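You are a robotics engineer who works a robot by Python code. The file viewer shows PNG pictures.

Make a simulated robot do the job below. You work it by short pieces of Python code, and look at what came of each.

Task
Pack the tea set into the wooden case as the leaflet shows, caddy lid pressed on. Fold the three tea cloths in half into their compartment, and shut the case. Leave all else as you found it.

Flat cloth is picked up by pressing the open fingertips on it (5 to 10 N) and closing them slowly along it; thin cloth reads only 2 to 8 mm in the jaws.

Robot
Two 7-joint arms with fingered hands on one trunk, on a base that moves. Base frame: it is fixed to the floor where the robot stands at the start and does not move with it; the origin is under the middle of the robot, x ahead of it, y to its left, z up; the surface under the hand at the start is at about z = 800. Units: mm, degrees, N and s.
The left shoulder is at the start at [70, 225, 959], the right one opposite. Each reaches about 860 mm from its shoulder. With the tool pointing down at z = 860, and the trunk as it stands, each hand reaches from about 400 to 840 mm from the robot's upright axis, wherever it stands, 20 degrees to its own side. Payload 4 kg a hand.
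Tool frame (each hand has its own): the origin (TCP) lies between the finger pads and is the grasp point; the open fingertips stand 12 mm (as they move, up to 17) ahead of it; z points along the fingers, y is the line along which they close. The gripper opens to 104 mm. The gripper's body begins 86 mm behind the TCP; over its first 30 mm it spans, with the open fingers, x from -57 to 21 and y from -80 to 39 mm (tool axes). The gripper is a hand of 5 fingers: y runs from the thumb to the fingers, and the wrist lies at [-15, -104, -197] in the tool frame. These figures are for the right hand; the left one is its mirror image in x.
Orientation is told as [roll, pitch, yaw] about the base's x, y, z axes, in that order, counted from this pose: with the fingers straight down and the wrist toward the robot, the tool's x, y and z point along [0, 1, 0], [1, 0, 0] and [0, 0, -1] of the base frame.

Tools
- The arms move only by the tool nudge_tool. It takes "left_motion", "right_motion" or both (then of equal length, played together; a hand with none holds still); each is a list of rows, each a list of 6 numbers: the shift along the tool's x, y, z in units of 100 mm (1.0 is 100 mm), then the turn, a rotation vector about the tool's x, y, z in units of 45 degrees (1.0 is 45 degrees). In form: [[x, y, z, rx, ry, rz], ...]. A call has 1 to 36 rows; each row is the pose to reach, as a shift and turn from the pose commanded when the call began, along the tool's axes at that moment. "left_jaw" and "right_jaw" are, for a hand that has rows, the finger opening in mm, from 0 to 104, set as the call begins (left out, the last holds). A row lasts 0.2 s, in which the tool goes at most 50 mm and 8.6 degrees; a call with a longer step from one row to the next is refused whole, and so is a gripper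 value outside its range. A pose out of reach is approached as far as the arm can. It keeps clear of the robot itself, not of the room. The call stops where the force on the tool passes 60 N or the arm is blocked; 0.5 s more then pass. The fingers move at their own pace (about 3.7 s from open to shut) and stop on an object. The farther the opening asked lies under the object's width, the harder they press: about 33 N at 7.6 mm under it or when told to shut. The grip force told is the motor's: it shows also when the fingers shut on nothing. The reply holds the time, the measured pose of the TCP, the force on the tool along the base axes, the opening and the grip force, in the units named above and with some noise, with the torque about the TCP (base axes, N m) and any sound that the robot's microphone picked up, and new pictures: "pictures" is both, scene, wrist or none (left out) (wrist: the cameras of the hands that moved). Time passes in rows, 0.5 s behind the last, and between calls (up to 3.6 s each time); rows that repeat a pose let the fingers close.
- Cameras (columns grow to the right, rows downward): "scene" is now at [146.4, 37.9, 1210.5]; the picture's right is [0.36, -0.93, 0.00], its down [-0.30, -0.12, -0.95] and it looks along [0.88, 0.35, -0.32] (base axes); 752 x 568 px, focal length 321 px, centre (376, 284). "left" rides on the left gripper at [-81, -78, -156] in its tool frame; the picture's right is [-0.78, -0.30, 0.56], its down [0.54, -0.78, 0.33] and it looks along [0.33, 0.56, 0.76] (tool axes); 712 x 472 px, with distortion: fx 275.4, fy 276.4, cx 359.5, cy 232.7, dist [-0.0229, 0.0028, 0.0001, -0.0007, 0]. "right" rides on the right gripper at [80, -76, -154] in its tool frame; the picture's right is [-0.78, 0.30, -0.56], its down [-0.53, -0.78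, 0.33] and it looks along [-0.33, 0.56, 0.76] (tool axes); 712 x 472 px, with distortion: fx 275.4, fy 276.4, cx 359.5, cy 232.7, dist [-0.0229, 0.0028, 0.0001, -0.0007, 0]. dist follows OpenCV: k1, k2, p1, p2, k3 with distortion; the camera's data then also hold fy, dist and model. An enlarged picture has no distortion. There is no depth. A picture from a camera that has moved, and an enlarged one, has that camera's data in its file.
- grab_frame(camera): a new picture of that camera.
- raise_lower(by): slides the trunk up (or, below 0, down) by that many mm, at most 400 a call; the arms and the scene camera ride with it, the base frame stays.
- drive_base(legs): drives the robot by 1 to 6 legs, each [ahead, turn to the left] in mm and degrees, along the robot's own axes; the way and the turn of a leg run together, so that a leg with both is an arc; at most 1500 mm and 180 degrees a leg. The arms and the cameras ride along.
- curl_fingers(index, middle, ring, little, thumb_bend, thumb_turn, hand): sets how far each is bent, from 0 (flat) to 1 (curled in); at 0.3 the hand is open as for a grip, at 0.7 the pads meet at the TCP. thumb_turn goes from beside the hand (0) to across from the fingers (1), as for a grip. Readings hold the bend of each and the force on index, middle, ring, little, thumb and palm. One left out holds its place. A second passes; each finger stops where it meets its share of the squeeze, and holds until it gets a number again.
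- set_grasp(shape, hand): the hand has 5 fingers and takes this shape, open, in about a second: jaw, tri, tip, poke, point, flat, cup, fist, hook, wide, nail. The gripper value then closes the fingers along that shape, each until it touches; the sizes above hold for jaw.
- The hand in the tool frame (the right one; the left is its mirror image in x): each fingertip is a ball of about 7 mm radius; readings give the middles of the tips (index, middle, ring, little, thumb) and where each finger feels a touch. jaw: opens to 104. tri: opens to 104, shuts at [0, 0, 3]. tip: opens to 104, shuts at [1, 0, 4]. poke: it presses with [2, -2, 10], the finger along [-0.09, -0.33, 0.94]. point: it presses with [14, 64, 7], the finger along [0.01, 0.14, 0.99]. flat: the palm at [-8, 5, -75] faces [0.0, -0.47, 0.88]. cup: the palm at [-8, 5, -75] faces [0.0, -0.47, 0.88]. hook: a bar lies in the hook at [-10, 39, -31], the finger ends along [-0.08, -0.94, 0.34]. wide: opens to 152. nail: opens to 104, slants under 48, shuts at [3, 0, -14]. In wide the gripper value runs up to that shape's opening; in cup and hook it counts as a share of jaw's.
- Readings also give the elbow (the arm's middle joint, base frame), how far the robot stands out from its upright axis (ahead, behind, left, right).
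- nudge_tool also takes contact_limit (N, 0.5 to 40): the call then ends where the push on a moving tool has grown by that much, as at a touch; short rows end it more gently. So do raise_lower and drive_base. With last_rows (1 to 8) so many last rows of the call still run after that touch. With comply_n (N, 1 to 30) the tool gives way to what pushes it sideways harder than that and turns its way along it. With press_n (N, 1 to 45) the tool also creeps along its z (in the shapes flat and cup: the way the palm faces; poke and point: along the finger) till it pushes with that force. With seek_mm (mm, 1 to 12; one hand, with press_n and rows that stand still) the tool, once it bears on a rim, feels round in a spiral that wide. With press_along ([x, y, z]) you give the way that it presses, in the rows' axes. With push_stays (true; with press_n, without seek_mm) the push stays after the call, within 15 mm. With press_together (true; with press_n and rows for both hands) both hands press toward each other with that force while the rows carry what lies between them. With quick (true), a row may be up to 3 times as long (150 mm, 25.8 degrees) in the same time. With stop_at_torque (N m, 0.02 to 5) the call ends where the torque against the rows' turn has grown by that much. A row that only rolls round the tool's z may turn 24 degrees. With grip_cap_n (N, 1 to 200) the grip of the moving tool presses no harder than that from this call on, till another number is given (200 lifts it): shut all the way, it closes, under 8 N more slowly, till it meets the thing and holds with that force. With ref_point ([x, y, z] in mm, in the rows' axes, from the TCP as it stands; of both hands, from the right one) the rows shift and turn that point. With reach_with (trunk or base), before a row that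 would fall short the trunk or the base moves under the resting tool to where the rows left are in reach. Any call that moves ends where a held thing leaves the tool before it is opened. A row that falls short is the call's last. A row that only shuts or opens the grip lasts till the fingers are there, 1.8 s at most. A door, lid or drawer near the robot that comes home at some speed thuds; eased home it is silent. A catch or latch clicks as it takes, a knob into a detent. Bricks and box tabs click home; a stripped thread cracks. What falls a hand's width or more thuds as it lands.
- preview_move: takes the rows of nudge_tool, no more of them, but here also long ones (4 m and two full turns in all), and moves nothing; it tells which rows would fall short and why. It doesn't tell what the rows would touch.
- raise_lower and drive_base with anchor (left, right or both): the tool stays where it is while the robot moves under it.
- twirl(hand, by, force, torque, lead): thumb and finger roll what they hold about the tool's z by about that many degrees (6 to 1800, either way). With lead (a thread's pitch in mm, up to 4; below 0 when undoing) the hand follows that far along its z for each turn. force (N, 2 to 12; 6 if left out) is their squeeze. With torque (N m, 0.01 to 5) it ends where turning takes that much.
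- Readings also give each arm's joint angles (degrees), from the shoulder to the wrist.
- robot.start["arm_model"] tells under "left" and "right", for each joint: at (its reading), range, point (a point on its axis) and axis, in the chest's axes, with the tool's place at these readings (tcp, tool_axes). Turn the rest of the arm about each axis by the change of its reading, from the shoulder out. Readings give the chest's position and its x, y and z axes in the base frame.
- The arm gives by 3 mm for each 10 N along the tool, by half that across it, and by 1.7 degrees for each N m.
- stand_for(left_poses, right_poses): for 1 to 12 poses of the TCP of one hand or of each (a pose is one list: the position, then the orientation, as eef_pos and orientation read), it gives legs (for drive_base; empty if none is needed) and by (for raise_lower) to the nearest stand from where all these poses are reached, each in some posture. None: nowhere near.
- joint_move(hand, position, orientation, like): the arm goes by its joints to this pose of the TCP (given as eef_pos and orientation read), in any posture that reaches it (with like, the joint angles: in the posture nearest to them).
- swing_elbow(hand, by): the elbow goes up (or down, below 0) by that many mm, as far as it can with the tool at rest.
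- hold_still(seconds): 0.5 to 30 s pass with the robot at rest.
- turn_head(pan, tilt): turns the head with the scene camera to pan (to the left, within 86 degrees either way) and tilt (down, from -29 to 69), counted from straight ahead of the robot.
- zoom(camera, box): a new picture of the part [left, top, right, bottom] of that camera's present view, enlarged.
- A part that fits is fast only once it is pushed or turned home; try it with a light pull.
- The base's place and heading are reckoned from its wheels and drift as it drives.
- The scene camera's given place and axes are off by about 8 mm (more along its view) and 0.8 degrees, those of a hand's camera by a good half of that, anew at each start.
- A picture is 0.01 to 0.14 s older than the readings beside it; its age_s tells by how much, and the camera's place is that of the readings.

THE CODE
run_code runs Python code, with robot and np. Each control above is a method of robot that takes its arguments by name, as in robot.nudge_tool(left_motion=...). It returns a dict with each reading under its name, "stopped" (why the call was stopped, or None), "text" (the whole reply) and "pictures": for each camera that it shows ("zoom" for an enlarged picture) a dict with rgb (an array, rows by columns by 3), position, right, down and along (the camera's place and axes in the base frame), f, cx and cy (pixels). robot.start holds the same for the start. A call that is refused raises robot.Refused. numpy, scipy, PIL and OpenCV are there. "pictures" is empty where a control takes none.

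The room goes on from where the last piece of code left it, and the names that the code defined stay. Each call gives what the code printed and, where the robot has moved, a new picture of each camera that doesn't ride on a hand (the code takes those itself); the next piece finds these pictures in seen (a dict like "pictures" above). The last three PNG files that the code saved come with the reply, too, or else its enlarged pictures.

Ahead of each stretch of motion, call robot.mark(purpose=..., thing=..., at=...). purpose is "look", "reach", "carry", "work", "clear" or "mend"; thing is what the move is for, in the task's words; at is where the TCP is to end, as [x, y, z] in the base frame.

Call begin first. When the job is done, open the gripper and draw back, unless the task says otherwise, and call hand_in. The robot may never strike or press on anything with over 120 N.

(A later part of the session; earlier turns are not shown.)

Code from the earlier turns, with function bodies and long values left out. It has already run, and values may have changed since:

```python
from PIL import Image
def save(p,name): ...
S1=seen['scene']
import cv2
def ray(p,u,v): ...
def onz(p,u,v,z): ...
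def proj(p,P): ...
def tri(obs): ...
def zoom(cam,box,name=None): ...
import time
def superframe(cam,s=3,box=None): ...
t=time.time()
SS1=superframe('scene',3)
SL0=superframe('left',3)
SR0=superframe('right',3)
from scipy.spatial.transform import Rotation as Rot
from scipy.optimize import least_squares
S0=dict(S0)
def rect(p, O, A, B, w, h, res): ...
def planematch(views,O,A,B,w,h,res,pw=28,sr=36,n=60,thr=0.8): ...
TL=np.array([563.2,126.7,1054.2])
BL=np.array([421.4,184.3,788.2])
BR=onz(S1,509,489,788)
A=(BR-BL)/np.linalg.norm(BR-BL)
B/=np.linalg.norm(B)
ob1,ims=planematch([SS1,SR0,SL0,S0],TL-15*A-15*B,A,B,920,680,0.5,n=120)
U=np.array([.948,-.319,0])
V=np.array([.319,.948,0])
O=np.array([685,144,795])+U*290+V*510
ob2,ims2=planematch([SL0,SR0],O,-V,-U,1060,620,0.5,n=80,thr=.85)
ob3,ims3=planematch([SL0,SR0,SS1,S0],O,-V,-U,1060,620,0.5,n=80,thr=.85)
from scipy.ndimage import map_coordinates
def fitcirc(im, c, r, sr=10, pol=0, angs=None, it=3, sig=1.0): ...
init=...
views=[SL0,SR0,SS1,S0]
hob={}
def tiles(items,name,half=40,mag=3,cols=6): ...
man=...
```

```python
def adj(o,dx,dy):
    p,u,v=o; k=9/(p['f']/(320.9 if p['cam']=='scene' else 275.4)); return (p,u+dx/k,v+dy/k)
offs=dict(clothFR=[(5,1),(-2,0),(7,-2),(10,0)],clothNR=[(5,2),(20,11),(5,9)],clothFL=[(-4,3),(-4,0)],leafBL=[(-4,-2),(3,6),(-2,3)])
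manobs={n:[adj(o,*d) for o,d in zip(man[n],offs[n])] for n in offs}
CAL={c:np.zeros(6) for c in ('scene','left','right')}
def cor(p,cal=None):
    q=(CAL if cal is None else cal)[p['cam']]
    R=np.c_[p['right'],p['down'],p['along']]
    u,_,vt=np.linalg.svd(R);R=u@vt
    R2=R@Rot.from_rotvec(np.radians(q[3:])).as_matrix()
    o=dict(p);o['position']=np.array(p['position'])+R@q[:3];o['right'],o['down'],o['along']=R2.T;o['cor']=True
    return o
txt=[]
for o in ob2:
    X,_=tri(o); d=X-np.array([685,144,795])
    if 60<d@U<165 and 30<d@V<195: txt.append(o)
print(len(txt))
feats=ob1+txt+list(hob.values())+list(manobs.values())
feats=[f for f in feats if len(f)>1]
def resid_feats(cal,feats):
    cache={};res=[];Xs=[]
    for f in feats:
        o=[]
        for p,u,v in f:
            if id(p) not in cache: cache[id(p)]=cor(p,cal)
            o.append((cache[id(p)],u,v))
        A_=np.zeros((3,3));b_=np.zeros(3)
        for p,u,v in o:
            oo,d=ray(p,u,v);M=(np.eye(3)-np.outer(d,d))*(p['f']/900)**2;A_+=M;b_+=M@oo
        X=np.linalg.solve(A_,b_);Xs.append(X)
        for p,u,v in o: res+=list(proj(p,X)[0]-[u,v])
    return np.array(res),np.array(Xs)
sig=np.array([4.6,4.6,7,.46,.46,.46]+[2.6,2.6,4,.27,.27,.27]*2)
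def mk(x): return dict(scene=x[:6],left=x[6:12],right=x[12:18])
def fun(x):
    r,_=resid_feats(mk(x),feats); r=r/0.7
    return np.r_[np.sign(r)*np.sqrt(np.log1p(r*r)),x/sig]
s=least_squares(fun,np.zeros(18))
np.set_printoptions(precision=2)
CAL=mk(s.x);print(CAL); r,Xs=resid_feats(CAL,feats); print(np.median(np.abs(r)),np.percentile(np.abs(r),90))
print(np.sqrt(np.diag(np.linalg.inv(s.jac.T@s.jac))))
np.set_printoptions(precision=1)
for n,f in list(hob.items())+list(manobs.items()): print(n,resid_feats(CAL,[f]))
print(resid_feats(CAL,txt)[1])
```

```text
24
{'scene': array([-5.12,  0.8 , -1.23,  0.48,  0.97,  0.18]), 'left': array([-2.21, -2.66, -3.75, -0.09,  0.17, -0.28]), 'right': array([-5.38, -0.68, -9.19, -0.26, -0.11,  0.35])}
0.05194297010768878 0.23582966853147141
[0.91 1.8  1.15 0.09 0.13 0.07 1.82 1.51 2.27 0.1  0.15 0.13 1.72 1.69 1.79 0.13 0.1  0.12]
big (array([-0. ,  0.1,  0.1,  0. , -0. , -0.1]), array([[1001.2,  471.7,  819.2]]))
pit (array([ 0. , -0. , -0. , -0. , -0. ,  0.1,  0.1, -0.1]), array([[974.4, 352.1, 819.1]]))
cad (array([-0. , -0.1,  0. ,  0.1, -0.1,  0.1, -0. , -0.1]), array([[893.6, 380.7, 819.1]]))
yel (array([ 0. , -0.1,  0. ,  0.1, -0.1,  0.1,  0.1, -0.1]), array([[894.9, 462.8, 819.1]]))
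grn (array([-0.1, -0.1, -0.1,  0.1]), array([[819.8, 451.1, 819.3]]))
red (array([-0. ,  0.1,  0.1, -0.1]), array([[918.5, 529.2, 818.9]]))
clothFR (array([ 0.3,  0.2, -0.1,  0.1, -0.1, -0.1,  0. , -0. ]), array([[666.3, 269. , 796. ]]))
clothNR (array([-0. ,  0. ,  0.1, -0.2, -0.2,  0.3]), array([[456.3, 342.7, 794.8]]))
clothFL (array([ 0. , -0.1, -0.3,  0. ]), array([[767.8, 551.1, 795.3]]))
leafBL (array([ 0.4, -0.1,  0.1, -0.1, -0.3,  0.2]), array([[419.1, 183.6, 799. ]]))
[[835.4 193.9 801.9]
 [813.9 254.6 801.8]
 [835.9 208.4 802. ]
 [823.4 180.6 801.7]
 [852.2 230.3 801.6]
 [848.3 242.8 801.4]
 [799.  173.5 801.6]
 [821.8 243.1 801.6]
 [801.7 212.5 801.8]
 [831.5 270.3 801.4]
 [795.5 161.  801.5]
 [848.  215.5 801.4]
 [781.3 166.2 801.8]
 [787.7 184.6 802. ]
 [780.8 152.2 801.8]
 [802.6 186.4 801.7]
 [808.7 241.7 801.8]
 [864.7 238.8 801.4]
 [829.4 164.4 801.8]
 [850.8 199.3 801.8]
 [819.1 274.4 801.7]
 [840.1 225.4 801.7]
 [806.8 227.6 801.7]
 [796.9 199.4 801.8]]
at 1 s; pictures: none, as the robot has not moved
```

```python
cS0,cS1,cL0,cR0=[cor(p) for p in (S0,SS1,SL0,SR0)]
ZT=794
e1=onz(cS1,620*3,533*3,ZT); e2=onz(cS0,99,314,ZT); e3=onz(cL0,800/.6,662/.6,ZT)
print(e1,e2,e3, np.degrees(np.arctan2(*(e2-e1)[:2])))
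hd=-np.arctan2(*(e2-e1)[:2])
U=np.array([np.cos(hd),np.sin(hd),0]);V=np.array([-np.sin(hd),np.cos(hd),0]); T0=np.array([e1[0],e1[1],0])
def t2b(u,v,z): return T0+u*U+v*V+np.array([0,0,z])
def b2t(P): d=np.array(P)-T0; return np.array([d@U,d@V,d[2]])
def ortho(p,z,ur,vr,res=1.0,grid=50):
    w=int((vr[1]-vr[0])/res);h=int((ur[1]-ur[0])/res)
    im=rect(p,t2b(ur[1],vr[1],z),-V,-U,w,h,res).copy()
    if grid:
        for u in range(int(np.ceil(ur[0]/grid))*grid,int(ur[1]),grid):
            y=int((ur[1]-u)/res); cv2.putText(im,str(u),(2,y+4),0,.4,(255,255,0),1)
            for v in range(int(np.ceil(vr[0]/grid))*grid,int(vr[1]),grid):
                x=int((vr[1]-v)/res); cv2.drawMarker(im,(x,y),(255,255,0),cv2.MARKER_CROSS,5,1)
        for v in range(int(np.ceil(vr[0]/grid))*grid,int(vr[1]),grid):
            x=int((vr[1]-v)/res); cv2.putText(im,str(v),(x-12,h-4),0,.4,(255,255,0),1)
    return im
print(b2t([0,0,0]))
Image.fromarray(ortho(cR0,ZT,(-50,850),(-100,1000))).save('z0.png')
Image.fromarray(ortho(cL0,ZT,(-50,850),(200,1400))).save('z1.png')
Image.fromarray(ortho(cS0,ZT,(-50,850),(500,1700),res=1.5,grid=100)).save('z2.png')
```

```text
[ 194.9 -292.5  794. ] [ 726.9 1213.8  794. ] [458.7 457.2 794. ] 19.451177566889502
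[-281.2  210.9    0. ]
at 1 s; pictures: z0.png, z1.png, z2.png
```

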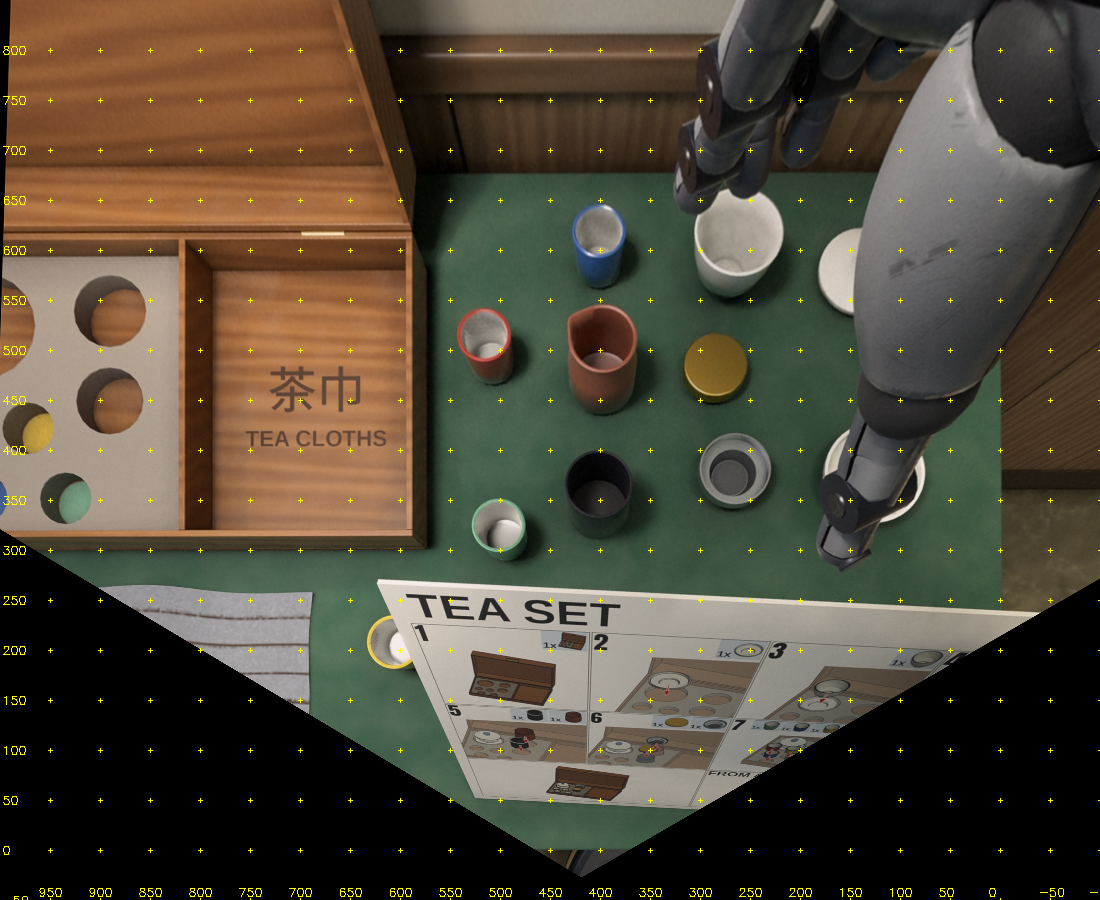

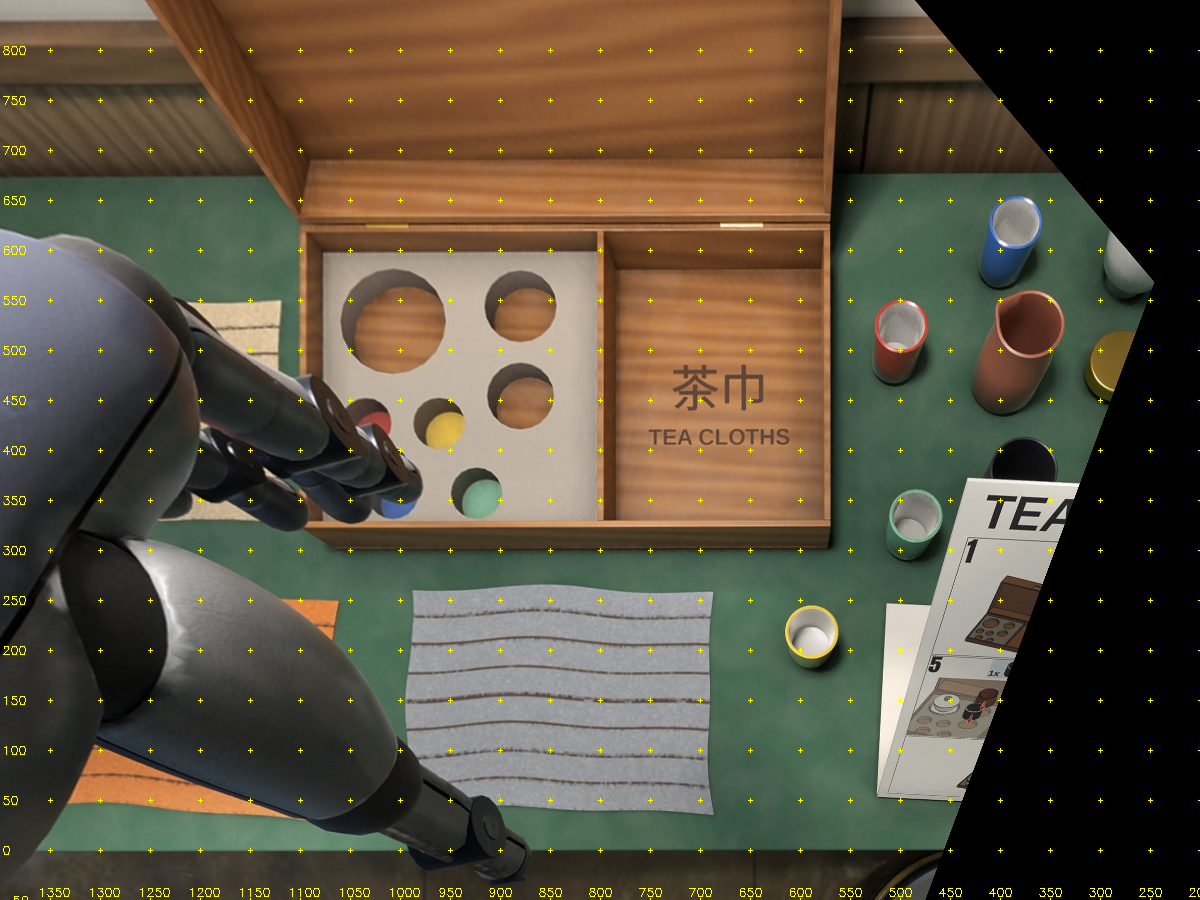

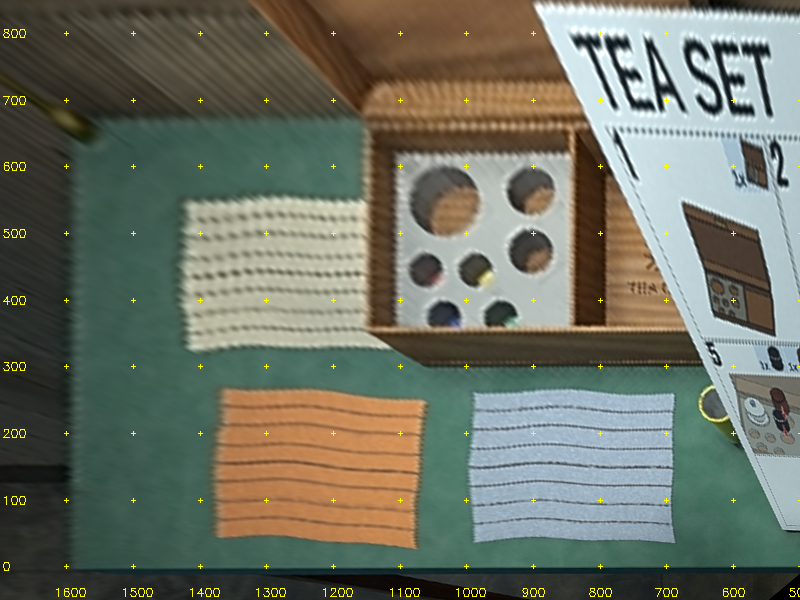

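```python
def circ3(views,u,v,z,dia,pol=0,sr=6,angs=None,res=.25,chan=None,show=None,verbose=True):
    out=[];ims=[]
    for p in views:
        # p: corrected view ; (u,v,z) table frame guess
        h=dia/2+15;n=int(2*h/res);O=t2b(u+h,v+h,z)
        im=rect(p,O,-V,-U,n,n,res); g=im if chan is None else im[...,chan]
        c,r,e,fr=fitcirc(g,(n/2-.5,n/2-.5),dia/2/res,sr=sr/res,pol=pol,angs=angs,sig=1.5)
        P=O-(c[0]+.5)*res*V-(c[1]+.5)*res*U
        out.append((p,*proj(p,P)[0],2*r*res,e*res,fr,P))
        im=im.copy();cv2.circle(im,(int(c[0]*16),int(c[1]*16)),int(r*16),(255,0,255),1,cv2.LINE_AA,4); ims.append(cv2.resize(im,(240,240),interpolation=cv2.INTER_AREA))
    if len(views)>1: X,e=tri([o[:3] for o in out])
    else: X,e=out[0][6],0
    ds=[round(o[3]*(o[0]['position'][2]-X[2])/(o[0]['position'][2]-z),1) for o in out]
    if verbose: print(b2t(X),e,'dia',ds,'fit',[(round(o[4],2),round(o[5],2)) for o in out])
    if show is not None: show+=ims
    return b2t(X),np.mean(ds)
def mosaic(T,name,cols=5):
    T=list(T)
    while len(T)%cols: T.append(np.zeros_like(T[0]))
    Image.fromarray(np.vstack([np.hstack(T[i:i+cols]) for i in range(0,len(T),cols)])).save(name)
G={}
for n,a,b in [('green',(394,421),(1060,290)),('red',(513,329),(987,164)),('blue',(618,361),(1077,51)),('pit',(574,400),(1130,103)),('yellow',(189,402),(973,420))]:
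    X,e=tri([(cR0,a[0]/.6,a[1]/.6),(cL0,b[0]/.6,b[1]/.6)]); G[n]=b2t(X); print(n,G[n],e)
sh=[]
for n in ('green','red','blue'):
    circ3([cR0,cL0],*G[n],41,pol=-1,sr=3,chan={'green':0,'red':1,'blue':0}[n],show=sh)
circ3([cR0,cL0],*G['pit'],61,sr=3,show=sh)
mosaic(sh,'z0.png',4)
def crop(p,P,mm=120,px=300):
    uv=proj(p,P)[0]; d=(np.array(P)-p['position'])
    # virtual camera looking at P, upright
    a=d/np.linalg.norm(d); r=np.cross(a,[0,0,1.]); r/=np.linalg.norm(r); dn=np.cross(a,r)
    return rect(p,np.array(P)-r*mm/2-dn*mm/2,r,dn,px,px,mm/px)
T=[crop(cL0,t2b(*q)) for q in [(485,505,815),(462,402,830),(580,402,815),(195,590,815),(478,290,800)]]+[crop(cR0,t2b(*q)) for q in [(340,402,830),(462,402,830),(575,272,820),(370,268,805),(478,290,800)]]
mosaic(T,'z1.png',5)
```

```text
green [307.4 494.1 841.8] [0.9, 0.9]
red [478.7 506.7 843.8] [0.6, 0.6]
blue [577.4 400.6 838.3] [0.4, 0.4]
pit [464.5 398.9 861.8] [1.8, 1.8]
yellow [199.7 589.4 850.4] [1.5, 1.5]
[309.4 494.7 840.9] [0.1, 0.1] dia [np.float64(45.9), np.float64(45.8)] fit [(0.2, 0.54), (0.33, 0.45)]
[484.9 507.1 837.5] [0.0, 0.0] dia [np.float64(43.4), np.float64(43.1)] fit [(0.09, 0.83), (0.07, 0.75)]
[583.  401.2 834.4] [0.3, 0.3] dia [np.float64(43.6), np.float64(46.1)] fit [(0.09, 0.75), (0.36, 0.41)]
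[464.6 398.4 861.9] [0.0, 0.0] dia [np.float64(59.5), np.float64(59.7)] fit [(0.15, 0.63), (0.09, 0.79)]
at 1 s; pictures: z0.png, z1.png
```

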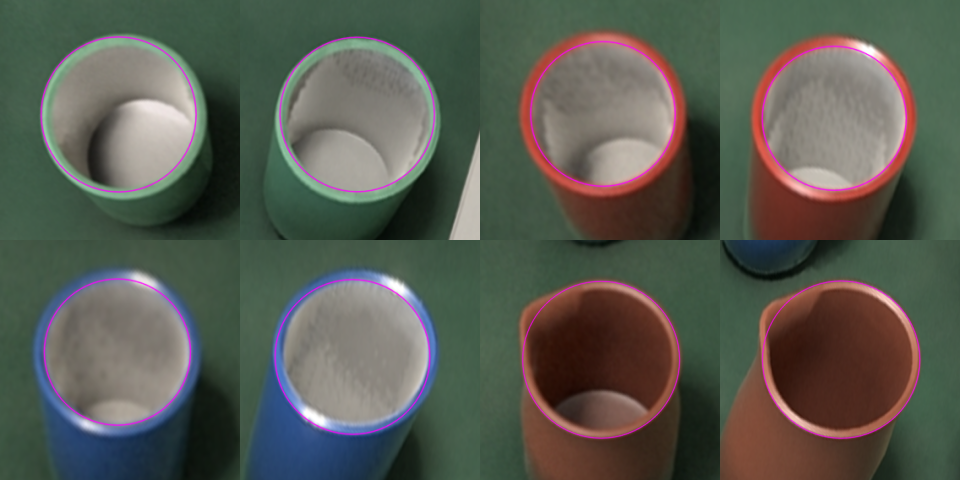

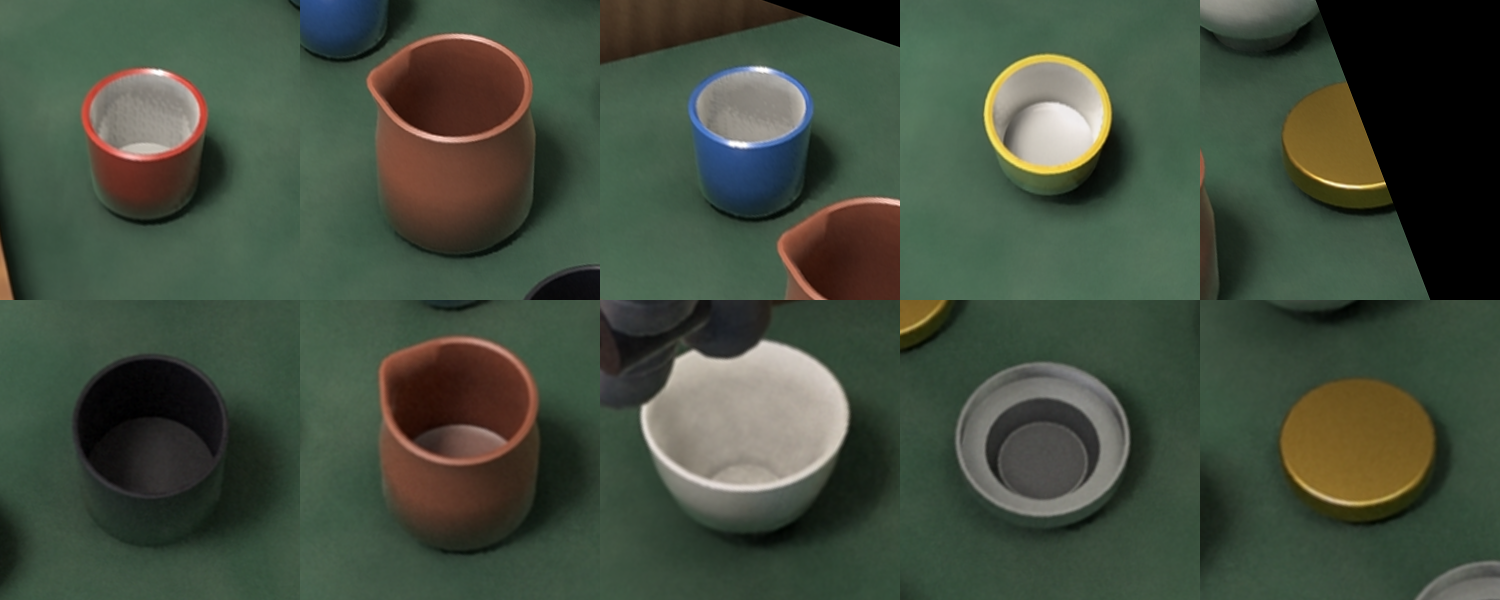

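```python
HOLE={}
for n,f in hob.items():
    HOLE[n]=b2t(resid_feats(CAL,[f])[1][0]); print(n,HOLE[n])
a=ortho(cL0,842,(290,620),(550,1090),res=.6,grid=50); b=ortho(cR0,842,(290,620),(550,1090),res=.6,grid=50)
Image.fromarray(np.vstack([a,b])).save('z0.png')
for n,o in dict(leafTL=[(cR0,250/.6,359/.6),(cL0,1111/.6,239/.6),(cS1,151*3,192*3)],lidTL=[(cL0,459/.6,146/.6),(cS1,27*3,99*3),(cS0,352,210)],lidTR=[(cR0,705/.6,65/.6),(cS1,255*3,103*3),(cS0,506,223)],
   tabL=[(cL0,565/.6,27/.6),(cS1,116*3,87*3),(cS0,405,206)]).items():
    X,e=tri(o);print(n,b2t(X),e)
print('leafBR',b2t(onz(cS1,509*3,489*3,799)),'leafTR',b2t(onz(cS1,536*3,210*3,1056)))
T=[crop(cS1,t2b(610,815,1120),140,400),crop(cL0,t2b(610,815,1120),140,400),crop(cR0,t2b(620,570,1080),250,400)]
mosaic(T,'z1.png',3)
```

```text
big [505.8 989.1 819.2]
pit [520.3 867.4 819.1]
cad [434.6 867.4 819.1]
yel [408.5 945.3 819.1]
grn [341.6 909.3 819.3]
red [ 408.6 1015.8  818.9]
leafTL [ 204.6  516.5 1059.5] [0.5, 0.7, 0.6]
lidTL [ 628.4 1061.1 1111.8] [0.2, 0.6, 0.7]
lidTR [ 686.1  571.4 1104.7] [0.4, 1.6, 1.9]
tabL [ 636.7  852.1 1135.4] [0.9, 1.2, 0.8]
leafBR [ 31.8 102.2 799. ] leafTR [ 192.4   91.4 1056. ]
at 1 s; pictures: z0.png, z1.png
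```

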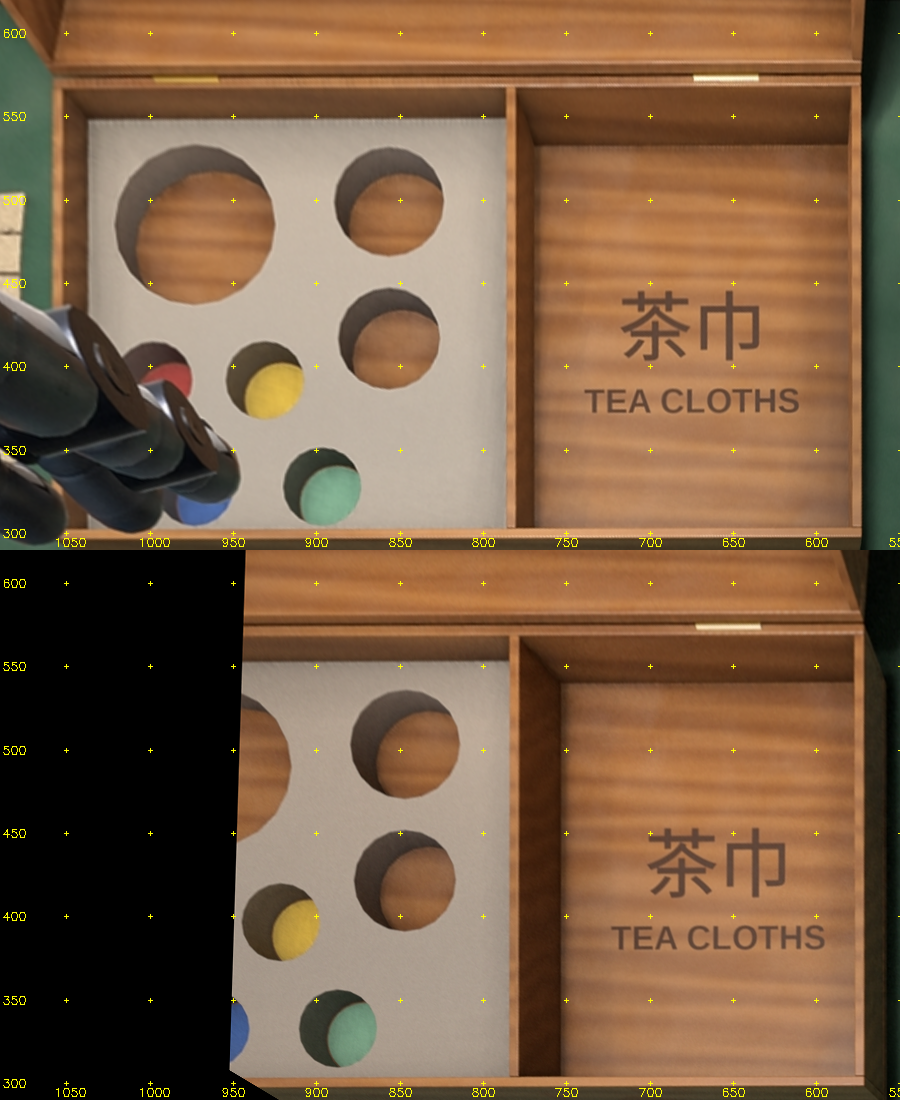

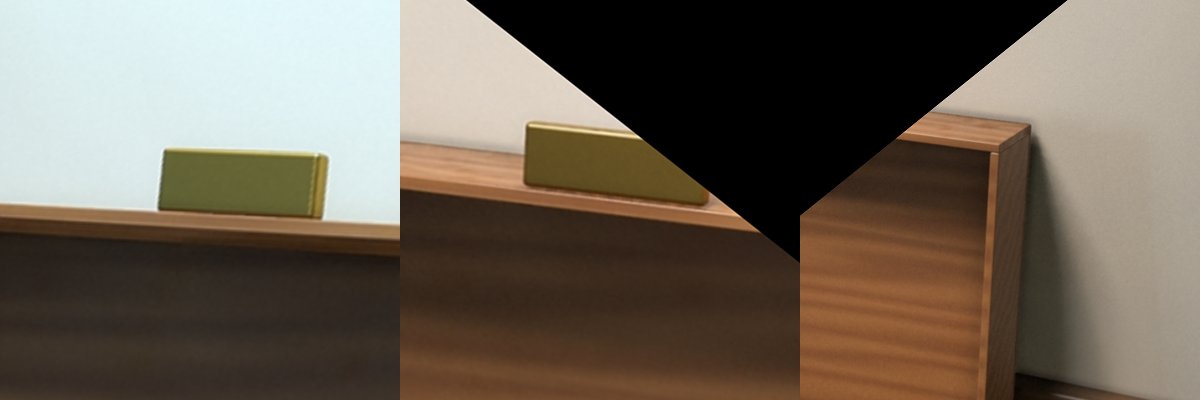

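```python
AM=robot.start['arm_model']
def rv(a,t):
    K=np.array([[0,-a[2],a[1]],[a[2],0,-a[0]],[-a[1],a[0],0]]);return np.eye(3)+np.sin(t)*K+(1-np.cos(t))*K@K
_AM={h:dict(at=np.array(m['at']),pt=np.array(m['point']),ax=np.array(m['axis'])/np.linalg.norm(m['axis'],axis=1)[:,None],tcp=np.array(m['tcp']),R=np.array(m['tool_axes']).T,rg=np.array(m['range'])) for h,m in AM.items()}
def fk(h,q):
    m=_AM[h];R=np.eye(3);t=np.zeros(3);pts=[];axs=[]
    for i in range(7):
        p=R@m['pt'][i]+t;a=R@m['ax'][i];pts.append(p);axs.append(a)
        Ri=rv(a,np.radians(q[i]-m['at'][i]));R=Ri@R;t=Ri@(t-p)+p
    return R@m['tcp']+t,R@m['R'],np.array(pts),np.array(axs)
R0m=np.array([[0,1,0],[1,0,0],[0,0,-1.]])
def ori2R(o): return Rot.from_euler('xyz',o,degrees=True).as_matrix()@R0m
def R2ori(R): return Rot.from_matrix(R@R0m.T).as_euler('xyz',degrees=True)
def ik(h,P,R,q0,it=60,pref=None,wp=0.0):
    m=_AM[h];q=np.array(q0,float)
    for k in range(it):
        p,Rc,pts,ax=fk(h,q)
        e=np.r_[P-p,200*Rot.from_matrix(R@Rc.T).as_rotvec()]
        J=np.vstack([np.cross(ax,p-pts).T,200*ax.T])
        if np.linalg.norm(e)<.05 and (pref is None or k>20): break
        free=np.ones(7,bool)
        for _ in range(3):
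            Jf=J*free;Ji=Jf.T@np.linalg.inv(Jf@Jf.T+100*np.eye(6))
            dq=Ji@e
            if pref is not None: dq+=(np.eye(7)-Ji@Jf)@(np.radians(pref-q)*wp*free)
            n=q+np.degrees(dq); bad=((n<m['rg'][:,0]+1)&(dq<0))|((n>m['rg'][:,1]-1)&(dq>0))
            if not (bad&free).any(): break
            free&=~bad
        q=np.clip(q+np.degrees(dq)*min(1,.4/max(1e-9,np.abs(dq).max())),m['rg'][:,0]+1,m['rg'][:,1]-1)
    p,Rc,pts,ax=fk(h,q)
    return q,np.linalg.norm(np.r_[P-p,200*Rot.from_matrix(R@Rc.T).as_rotvec()]),pts
for h in ('left','right'):
    p,R,pts,ax=fk(h,np.zeros(7));print(h,p,R2ori(R));print(pts);print(ax.round(2))
    print('wrist in tool',R.T@(pts[5]-p),R.T@ax[6])
r=robot.stand_for(right_poses=[list(t2b(570,142,815))+[0,0,-40],list(t2b(365,128,810))+[0,0,-60],list(t2b(506,989,830))+[0,0,25]])
print(r['text'])
```

```text
left [  34.7  209.9 -860.3] [ 0. 37.  0.]
[[  69.8  154.9    0.1]
 [  69.8  224.9    0.1]
 [  69.8  224.9  -98.9]
 [  89.9  224.9 -329.9]
 [  70.   224.9 -429.1]
 [  70.   225.  -639.9]
 [  70.   224.9 -694.9]]
[[ 0. -1. -0.]
 [ 1. -0.  0.]
 [-0. -0.  1.]
 [ 0. -1. -0.]
 [-0. -0.  1.]
 [-0. -1. -0.]
 [-0. -0.  1.]]
wrist in tool [  15.  -104.4 -197.2] [-0.  -0.6 -0.8]
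right [  34.7 -210.1 -860.4] [ 0. 37.  0.]
[[  69.8 -155.1    0.1]
 [  69.7 -225.1    0.2]
 [  69.8 -225.1  -98.9]
 [  89.8 -225.1 -329.9]
 [  69.9 -225.1 -429.2]
 [  69.9 -225.1 -640. ]
 [  69.9 -225.  -695. ]]
[[ 0. -1. -0.]
 [-1.  0. -0.]
 [ 0.  0. -1.]
 [-0. -1. -0.]
 [ 0.  0. -1.]
 [-0. -1. -0.]
 [ 0.  0. -1.]]
wrist in tool [ -15.  -104.5 -197.3] [0.  0.6 0.8]
legs: [[0.0, 45.0], [530.3, 0.0], [0.0, -30.0]]
by: 100.0
at 1 s; pictures: scene
```

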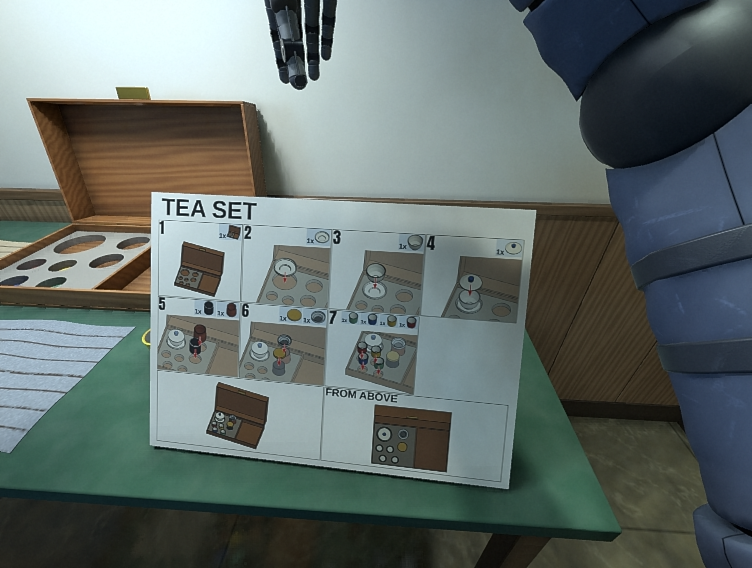

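```python
def Rz(d): return rv(np.array([0,0,1.]),np.radians(d))
LEAF=np.array([np.array([52,522,799])*(1-a)*(1-b)+np.array([32,102,799])*a*(1-b)+np.array([205,517,1060])*(1-a)*b+np.array([192,91,1057])*a*b for a in np.linspace(0,1,22) for b in np.linspace(0,1,10)])
def segd(P,a,b):
    d=b-a;t=np.clip((P-a)@d/(d@d),0,1);return np.linalg.norm(P-a-t[:,None]*d,axis=1).min()
def swivel_sols(h,Pc,Rc,n=36):
    # analytic-ish: sample swivel, solve numerically from seeds; chest frame
    sg=1 if h=='left' else -1
    S=np.array([69.8,225*sg,0]);W=Pc+Rc@np.array([15*sg,-104.5,-197.3]);d=np.linalg.norm(W-S)
    L1=np.hypot(330,20);L2=np.hypot(310,20)
    if d>L1+L2-4: return []
    e=(W-S)/d;a=(L1**2-L2**2+d*d)/(2*d);rr=np.sqrt(L1**2-a*a)
    up=np.array([0,0,1.])-e*e[2];up/=np.linalg.norm(up);sd=np.cross(up,e)*sg
    out=[]
    ang=np.arccos((L1**2+L2**2-d*d)/(2*L1*L2)); q4=np.degrees(np.pi-ang+np.arctan2(20,330)+np.arctan2(20,310))
    W0=np.array([20,0,-330])+rv(np.array([0,-1.,0]),np.radians(q4))@np.array([-20,0,-310]);E0=np.array([20,0,-330.])
    def fr(a,b):
        x=a/np.linalg.norm(a);y=b-x*(x@b);y/=np.linalg.norm(y);return np.c_[x,y,np.cross(x,y)]
    Rt0=fk(h,np.zeros(7))[1];rg=_AM[h]['rg']
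    for s in np.arange(0,360,360/n):
        E=S+a*e+rr*(np.cos(np.radians(s))*up+np.sin(np.radians(s))*sd)
        Rs=fr(W-S,E-S)@fr(W0,E0).T
        a1,a2,a3=Rot.from_matrix(Rs).as_euler('YXZ',degrees=True)
        Rw=(Rs@rv(np.array([0,-1.,0]),np.radians(q4))).T@Rc@Rt0.T
        b1,b2,b3=Rot.from_matrix(Rw).as_euler('ZYZ',degrees=True)
        for (c1,c2,c3) in ((a1,a2,a3),(a1+180,180-a2,a3+180)):
          for (d1,d2,d3) in ((b1,b2,b3),(b1+180,-b2,b3+180)):
            q=np.array([-c1,sg*c2,sg*c3,q4,sg*d1,-d2,sg*d3]);q=(q+180)%360-180
            mg=np.minimum(q-rg[:,0],rg[:,1]-q).min()
            if mg>0: out.append(dict(s=s,q=q,E=E,W=W,S=S,mg=mg,d=d))
    return out
o=swivel_sols('right',np.array([543.5,-45.3,218.4]),R0m)
for x in o[:6]: print(x['s'],x['q'],fk('right',x['q'])[0],x['E'])
def evalstand(st,h,P,yaw,Rt=None):
    u,v,hd,zc=st;Rb=Rz(hd);C=np.array([u,v,zc])
    R=Rz(yaw)@R0m if Rt is None else Rt
    o=swivel_sols(h,Rb.T@(np.array(P)-C),Rb.T@R)
    for x in o:
        S,E,W=[C+Rb@x[k] for k in 'SEW'];x['Et']=E
        x['cl']=min(segd(LEAF,S,E)-65,segd(LEAF,E,W)-50)
    return o
TG=dict(saucer=((365,128,808),[-60,-75,-90]),glid=((570,142,815),[-30,-45]),bowl=((575,272,830),[-30]),strainer=((370,268,808),[-60,-90]),caddy=((345,402,835),[-60,-90]),green=((310,495,828),[-60,-90]),yellow=((203,590,828),[0,-45]),big=((506,989,815),[45]),grnH=((342,909,835),[45]))
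for st in [(-170,720,30,1250),(-170,700,45,1250),(-170,680,60,1250),(-170,680,60,1320),(-200,640,70,1250)]:
    print(st)
    for n,(P,ys) in TG.items():
        for y in ys:
            o=[x for x in evalstand(st,'right',P,y) if x['mg']>5]
            print('  ',n,y,'none' if not o else (round(o[0]['d']),{int(x['s']):int(x['cl']) for x in o if x['s']%30==0 and x['s']<=180}))
```

```text
20.0 [ 160.1    1.4 -139.3   57.7  145.1  -76.2   33.7] [543.4 -45.4 218.6] [ 196.3 -219.8  305.4]
20.0 [ 160.1    1.4 -139.3   57.7  -34.9   76.2 -146.3] [543.4 -45.5 218.6] [ 196.3 -219.8  305.4]
30.0 [ 156.8    4.7 -130.3   57.7  135.6  -79.4   37.6] [543.4 -45.4 218.6] [ 211.7 -236.6  298.4]
30.0 [ 156.8    4.7 -130.3   57.7  -44.4   79.4 -142.4] [543.4 -45.5 218.6] [ 211.7 -236.6  298.4]
40.0 [ 153.     7.4 -121.1   57.7  126.4  -83.1   40.9] [543.4 -45.4 218.6] [ 228.6 -250.4  288.8]
40.0 [ 153.     7.4 -121.1   57.7  -53.6   83.1 -139.1] [543.4 -45.5 218.6] [ 228.6 -250.4  288.8]
(-170, 720, 30, 1250)
   saucer -60 (519, {0: 34, 30: 9, 90: -39, 120: -39, 150: -40, 180: -42})
   saucer -75 (524, {0: 53, 30: 28, 90: -43, 120: -38, 150: -39, 180: -42})
   saucer -90 (536, {30: 45, 90: -39, 120: -47, 150: -38, 180: -46})
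   glid -30 none
   glid -45 none
   bowl -30 (580, {60: 75, 90: 12, 120: -41, 150: -55, 180: -57})
   strainer -60 (441, {0: 47, 30: 27, 90: -41, 120: -37, 150: -40, 180: -39})
   strainer -90 (468, {30: 67, 60: 24, 90: -37, 120: -35, 150: -48, 180: -41})
   caddy -60 (360, {30: 23, 60: 5, 90: -37, 120: -42, 150: -44, 180: -42})
   caddy -90 (397, {30: 68, 60: 47, 90: -13, 180: -32})
   green -60 (331, {60: -7, 90: -40, 120: -43, 150: -37, 180: 4})
   green -90 (371, {60: 38, 90: -6})
   yellow 0 none
   yellow -45 (269, {180: 82})
   big 45 (607, {60: 121, 90: 86, 120: 65, 150: 72, 180: 102})
   grnH 45 (440, {60: 127, 90: 43, 120: -55, 150: -35, 180: 50})
(-170, 700, 45, 1250)
   saucer -60 (522, {60: -22, 120: -36, 150: -40, 180: -47})
   saucer -75 (524, {0: 56, 60: -7, 90: -48, 120: -41, 150: -38, 180: -47})
   saucer -90 (534, {0: 76, 30: 47, 60: 6, 90: -37, 120: -45, 150: -38, 180: -54})
   glid -30 none
   glid -45 (636, {30: 52, 60: 35, 90: 15, 120: -1, 150: -9, 180: -7})
   bowl -30 (565, {0: 138, 30: 128, 90: 11, 120: -41, 150: -54, 180: -60})
   strainer -60 (434, {30: 26, 60: -12, 120: -37, 150: -41, 180: -47})
   strainer -90 (456, {0: 94, 30: 69, 60: 22, 90: -37, 120: -35, 150: -47, 180: -44})
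   caddy -60 (342, {0: 29, 30: 23, 60: 2, 120: -46, 150: -49, 180: -31})
   caddy -90 (373, {0: 76, 30: 70, 60: 45, 90: -17, 180: -12})
   green -60 (305, {30: 15, 90: -47, 120: -44, 150: -25, 180: 14})
   green -90 (341, {30: 65, 60: 39, 90: -10, 180: 25})
   yellow 0 none
   yellow -45 none
   big 45 (565, {60: 132, 90: 87, 120: 51, 150: 59, 180: 102})
   grnH 45 (400, {60: 136, 90: 57, 120: -39, 150: -34, 180: 47})
(-170, 680, 60, 1250)
   saucer -60 (540, {120: -40, 150: -43, 180: -57})
   saucer -75 (540, {120: -44, 150: -42, 180: -58})
   saucer -90 (548, {120: -48, 150: -45, 180: -51})
   glid -30 none
   glid -45 none
   bowl -30 (569, {0: 135, 60: 80, 90: 11, 120: -45, 150: -57, 180: -49})
   strainer -60 (443, {120: -36, 150: -40, 180: -35})
   strainer -90 (461, {0: 93, 30: 66, 60: 18, 120: -36, 150: -43, 180: -18})
   caddy -60 (341, {30: 21, 60: -4, 120: -48, 150: -48, 180: -16})
   caddy -90 (368, {0: 76, 30: 68, 60: 38, 120: -41, 150: -40, 180: 10})
   green -60 (295, {0: 27, 30: 11, 120: -35, 150: -7})
   green -90 (327, {0: 76, 30: 63, 180: 46})
   yellow 0 none
   yellow -45 none
   big 45 (529, {60: 149, 90: 98, 120: 56, 150: 67, 180: 116})
   grnH 45 (366, {60: 147, 90: 67, 120: -31, 150: -30, 180: 57})
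(-170, 680, 60, 1320)
   saucer -60 (575, {90: -36, 120: -35, 150: -47, 180: -47})
   saucer -75 (575, {90: -28, 120: -39, 150: -43, 180: -48})
   saucer -90 (583, {90: -16, 120: -42, 150: -36, 180: -41})
   glid -30 none
   glid -45 none
   bowl -30 (600, {0: 161, 60: 98, 90: 44, 120: -4, 150: -40, 180: -36})
   strainer -60 (486, {90: -42, 120: -46, 150: -37, 180: -45})
   strainer -90 (501, {90: -21, 120: -33, 150: -34, 180: -39})
   caddy -60 (389, {120: -32, 150: -45, 180: -24})
   caddy -90 (413, {0: 77, 90: -7, 120: -41, 150: -38, 180: 1})
   green -60 (352, {90: -49, 120: -29, 150: 0})
   green -90 (378, {90: -11, 120: -35, 150: -5, 180: 45})
   yellow 0 (302, {0: 12})
   yellow -45 (302, {90: 1, 120: 47, 150: 81})
   big 45 (564, {60: 188, 90: 136, 120: 87, 150: 83, 180: 128})
   grnH 45 (412, {60: 187, 90: 100, 120: -14, 150: -29, 180: 75})
(-200, 640, 70, 1250)
   saucer -60 (552, {120: -42, 150: -48, 180: -45})
   saucer -75 (553, {120: -46, 150: -47, 180: -55})
   saucer -90 (562, {120: -45, 150: -45, 180: -52})
   glid -30 none
   glid -45 none
   bowl -30 (588, {60: 71, 90: 11, 120: -37, 150: -57, 180: -52})
   strainer -60 (458, {120: -34, 150: -43, 180: -45})
   strainer -90 (477, {120: -38, 150: -46, 180: -28})
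   caddy -60 (357, {0: 28, 30: 19, 120: -48, 150: -44, 180: -20})
   caddy -90 (386, {0: 75, 30: 66, 60: 36, 120: -41, 150: -40, 180: 6})
   green -60 (311, {0: 26, 30: 9, 120: -35, 150: -9, 180: 24})
   green -90 (345, {0: 75, 30: 60, 60: 29, 180: 46})
   yellow 0 none
   yellow -45 none
   big 45 (546, {60: 147, 90: 95, 120: 59, 150: 76, 180: 125})
   grnH 45 (381, {60: 143, 90: 55, 120: -45, 150: -27, 180: 71})
at 1 s; pictures: none, as the robot has not moved
```

```python
TG=dict(saucer=((365,128,808),[-60,-90]),glid=((570,142,815),[-45,-60]),bowl=((575,272,830),[-45]),strainer=((370,268,808),[-60,-90]),caddy=((345,402,835),[-60,-90]),green=((310,495,828),[-60,-90]),yellow=((203,590,828),[-45,-90]),big=((506,989,815),[45,-45]),grnH=((342,909,835),[45,0]))
for st in [(-170,560,-45,1200),(-170,540,-30,1200),(-170,540,-60,1200),(-170,500,-45,1280)]:
    print(st,np.array(st[:2])+(Rz(st[2])@[70,225,0])[:2])
    for n,(P,ys) in TG.items():
        for y in ys:
            o=[x for x in evalstand(st,'left',P,y) if x['mg']>3]
            print('  ',n,y,'none' if not o else (round(o[0]['d']),{int(x['s']):int(x['cl']) for x in o if x['s']%30==0 and x['s']<=180}))
```

```text
(-170, 560, -45, 1200) [ 38.6 669.6]
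   saucer -60 (563, {60: 59, 90: 22, 120: -11, 150: -31, 180: -61})
   saucer -90 (588, {60: 53, 90: 22, 120: -11, 150: -36, 180: -62})
   glid -45 none
   glid -60 none
   bowl -45 (593, {60: 94, 90: 79, 120: 53, 150: 19, 180: -20})
   strainer -60 (464, {60: 86, 90: 86, 120: 74, 150: 53, 180: -6})
   strainer -90 (496, {60: 119, 90: 106, 120: 90, 150: 61, 180: -8})
   caddy -60 (358, {30: 54, 60: 55, 90: 54, 120: 51, 150: 44, 180: 18})
   caddy -90 (398, {30: 104, 60: 105, 90: 104, 120: 97, 150: 84, 180: 41})
   green -60 (301, {30: 56, 90: 56, 120: 56, 150: 56, 180: 52})
   green -90 (343, {30: 99, 60: 99, 90: 99, 120: 99, 150: 98, 180: 72})
   yellow -45 none
   yellow -90 none
   big 45 (497, {0: 200, 30: 200, 60: 200, 90: 200, 120: 200, 150: 190, 180: 149})
   big -45 (601, {0: 200, 30: 200, 60: 200, 90: 200, 120: 200, 150: 196, 180: 183})
   grnH 45 (327, {30: 200, 60: 200, 120: 200, 150: 198, 180: 98})
   grnH 0 (364, {0: 200, 30: 200, 60: 200, 120: 200, 150: 199, 180: 127})
(-170, 540, -30, 1200) [  3.1 699.9]
   saucer -60 (606, {60: 32, 90: -6, 120: -43, 150: -57, 180: -48})
   saucer -90 (631, {60: 9, 90: -14, 120: -40, 150: -62, 180: -48})
   glid -45 none
   glid -60 none
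   bowl -45 none
   strainer -60 (507, {60: 75, 90: 67, 120: 57, 150: 37, 180: -17})
   strainer -90 (540, {60: 101, 90: 90, 120: 76, 150: 54, 180: -10})
   caddy -60 (400, {60: 53, 90: 53, 120: 50, 150: 43, 180: 17})
   caddy -90 (439, {60: 102, 90: 101, 120: 95, 150: 81, 180: 42})
   green -60 (337, {60: 56, 90: 56, 120: 56, 150: 56, 180: 54})
   green -90 (380, {60: 99, 90: 99, 120: 99, 150: 99, 180: 79})
   yellow -45 none
   yellow -90 (277, {30: 129, 90: 129, 120: 129, 150: 129})
   big 45 (511, {0: 236, 30: 241, 60: 241, 90: 241, 120: 241, 150: 228, 180: 180})
   big -45 (607, {60: 241, 90: 241, 120: 240, 150: 234, 180: 220})
   grnH 45 (338, {30: 241, 60: 241, 90: 241, 120: 241, 150: 239, 180: 136})
   grnH 0 (365, {0: 241, 30: 241, 60: 241, 90: 241, 120: 241, 150: 240, 180: 157})
(-170, 540, -60, 1200) [ 59.9 591.9]
   saucer -60 (493, {60: 71, 90: 27, 120: -18, 150: -38, 180: -59})
   saucer -90 (519, {60: 69, 90: 30, 120: -13, 150: -44, 180: -58})
   glid -45 (607, {60: 50, 90: 23, 120: -9, 150: -38, 180: -60})
   glid -60 (617, {60: 46, 90: 23, 120: -4, 150: -28, 180: -46})
   bowl -45 (538, {60: 90, 90: 66, 120: 33, 150: -4, 180: -55})
   strainer -60 (403, {60: 89, 90: 75, 120: 58, 150: 36, 180: -35})
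   strainer -90 (438, {60: 98, 90: 78, 120: 57, 150: 29, 180: -40})
   caddy -60 (312, {30: 55, 60: 54, 90: 52, 120: 47, 150: 37, 180: -7})
   caddy -90 (354, {0: 103, 30: 105, 60: 104, 90: 100, 120: 90, 150: 73, 180: -5})
   green -60 (274, {0: 55, 30: 56, 60: 56, 120: 56, 150: 56, 180: 23})
   green -90 (318, {0: 98, 30: 99, 60: 99, 90: 99, 120: 99, 150: 91})
   yellow -45 none
   yellow -90 (257, {0: 129, 30: 129, 120: 129, 150: 124})
   big 45 (527, {30: 150, 60: 150, 90: 150, 120: 146, 150: 127, 180: 89})
   big -45 none
   grnH 45 (363, {30: 150, 120: 150, 150: 138, 180: 47})
   grnH 0 (412, {0: 150, 120: 150, 150: 141, 180: 82})
(-170, 500, -45, 1280) [ 38.6 609.6]
   saucer -60 (552, {60: 77, 90: 55, 120: -8, 150: -53, 180: -45})
   saucer -90 (578, {60: 101, 90: 55, 120: 0, 150: -62, 180: -49})
   glid -45 none
   glid -60 none
   bowl -45 (593, {60: 119, 90: 90, 120: 48, 150: -3, 180: -52})
   strainer -60 (469, {60: 85, 90: 77, 120: 45, 150: 14, 180: -44})
   strainer -90 (502, {60: 125, 90: 102, 120: 67, 150: 29, 180: -40})
   caddy -60 (381, {60: 54, 90: 50, 120: 40, 150: 25, 180: -15})
   caddy -90 (419, {60: 103, 90: 97, 120: 81, 150: 56, 180: 0})
   green -60 (345, {60: 56, 90: 56, 120: 56, 150: 55, 180: 31})
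   green -90 (384, {60: 99, 90: 99, 120: 98, 150: 85, 180: 37})
   yellow -45 (282, {120: 111})
   yellow -90 (323, {30: 129, 90: 129, 120: 129, 150: 127})
   big 45 (564, {90: 218, 120: 203, 150: 171, 180: 124})
   big -45 none
   grnH 45 (406, {30: 226, 60: 226, 120: 222, 150: 187, 180: 65})
   grnH 0 (447, {0: 226, 30: 226, 60: 226, 120: 223, 150: 192, 180: 96})
at 1 s; pictures: none, as the robot has not moved
```

```python
def score(st,h,P,ys,srange=(60,100)):
    best=None
    for y in ys:
        o=[x for x in evalstand(st,h,P,y) if x['mg']>3 and srange[0]<=x['s']<=srange[1]]
        if len(o)<3: continue
        sc=min(min(x['cl'] for x in o),(640-o[0]['d'])*2)
        if best is None or sc>best[0]: best=(round(sc),y,round(o[0]['d']))
    return best or (-99,0,0)
res=[]
t=time.time()
for u in (-170,-140):
  for v in (380,420,460,500):
    for hd in (-25,-35,-45,-55):
      for zc in (1200,1260):
        st=(u,v,hd,zc)
        a=[score(st,'left',(365,128,808),[-65,-80]),score(st,'left',(570,142,815),[-40]),score(st,'left',(506,989,815),[45])]
        res.append((min(x[0] for x in a),st,a))
res.sort(key=lambda x:-x[0])
for x in res[:8]+[x for x in res if x[1][0]==-170][:8]: print(x)
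print(time.time()-t)
```

```text
(52, (-140, 500, -55, 1260), [(52, -80, 506), (57, -40, 598), (166, 45, 548)])
(49, (-140, 460, -55, 1260), [(49, -80, 480), (58, -40, 575), (131, 45, 575)])
(45, (-140, 420, -55, 1260), [(45, -80, 457), (56, -40, 554), (75, 45, 603)])
(44, (-140, 460, -45, 1260), [(44, -80, 514), (51, -40, 608), (162, 45, 559)])
(41, (-140, 420, -45, 1260), [(41, -80, 488), (51, -40, 585), (109, 45, 585)])
(38, (-170, 500, -55, 1260), [(38, -80, 523), (42, -40, 619), (146, 45, 567)])
(38, (-140, 380, -45, 1260), [(38, -80, 465), (51, -40, 565), (54, 45, 613)])
(35, (-170, 460, -55, 1260), [(35, -80, 498), (46, -40, 597), (95, 45, 593)])
(38, (-170, 500, -55, 1260), [(38, -80, 523), (42, -40, 619), (146, 45, 567)])
(35, (-170, 460, -55, 1260), [(35, -80, 498), (46, -40, 597), (95, 45, 593)])
(31, (-170, 420, -55, 1260), [(31, -80, 475), (45, -40, 577), (40, 45, 620)])
(27, (-170, 420, -45, 1260), [(27, -80, 507), (40, -40, 608), (72, 45, 604)])
(22, (-170, 460, -45, 1260), [(30, -80, 531), (22, -40, 629), (123, 45, 579)])
(18, (-170, 380, -45, 1260), [(24, -80, 485), (39, -40, 589), (18, 45, 631)])
(17, (-170, 380, -35, 1260), [(17, -80, 518), (33, -40, 622), (36, 45, 622)])
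(10, (-170, 500, -55, 1200), [(10, -80, 497), (10, -40, 597), (145, 45, 543)])
3.6826560497283936
at 1 s; pictures: none, as the robot has not moved
```

```python
robot.mark(purpose="reach", thing="saucer", at=list(t2b(365,128,900)))
r=robot.raise_lower(by=300); print(r['text'])
SR1=superframe('right',3); SL1=superframe('left',2)
save(dict(rgb=cv2.resize(SR1['rgb'],None,fx=.45,fy=.45,interpolation=cv2.INTER_AREA)),'z0.png')
save(dict(rgb=cv2.resize(SL1['rgb'],None,fx=.6,fy=.6,interpolation=cv2.INTER_AREA)),'z1.png')
```

```text
time_s: 5.5
left_eef_pos: [494.2, 359.3, 1495.1]
left_orientation: [0.0, 0.0, 0.0]
left_force: [-3.1, 0.2, 0.9]
left_wrist_torque: [0.07, -0.28, -0.22]
left_gripper_width: 103.6
left_grasp_force: 0.0
left_shape: jaw
left_bend: [0.3, 0.3, 0.3, 0.3, 0.3, 0.97]
left_finger forces: [0.1, 0.1, 0.1, 0.1, 0.0, 0.1]
left_fingertips: [[-5.5, 57.7, 3.4], [11.7, 59.0, 3.4], [28.1, 60.1, 0.3], [43.1, 55.7, -18.7], [0.3, -58.9, 1.3]]
left_joint angles: [131.0, 45.6, -66.6, 66.1, 81.5, -115.1, 19.1]
left_elbow: [249.0, 448.0, 1426.0]
right_eef_pos: [544.3, -44.7, 1475.6]
right_orientation: [-0.1, 0.0, -0.1]
right_force: [-0.6, -3.2, -2.8]
right_wrist_torque: [0.27, -0.33, 0.04]
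right_gripper_width: 103.6
right_grasp_force: 0.0
right_shape: jaw
right_bend: [0.3, 0.3, 0.3, 0.3, 0.3, 0.97]
right_finger forces: [0.1, 0.0, 0.1, 0.0, 0.0, 0.1]
right_fingertips: [[6.4, 57.6, 3.5], [-11.3, 58.4, 3.5], [-28.0, 58.8, -0.7], [-42.7, 57.1, -18.8], [0.2, -59.3, 2.4]]
right_joint angles: [129.0, 10.0, -71.0, 58.2, -98.8, 107.5, -132.8]
right_elbow: [321.0, -264.0, 1471.0]
trunk travel left (down, up): [-754.0, 186.0]
robot x, y, heading: [1.2, 2.0, -0.1]
stands out: [620.0, 270.0, 520.0, 340.0]
chest position: [0.4, 0.2, 1259.3]
chest axes: [[1.0, 0.0, -0.0003], [0.0, 1.0, -0.0001], [0.0003, 0.0001, 1.0]]
head pan, tilt: [-15.0, 35.0]
at 6 s; pictures: scene, z0.png, z1.png
```

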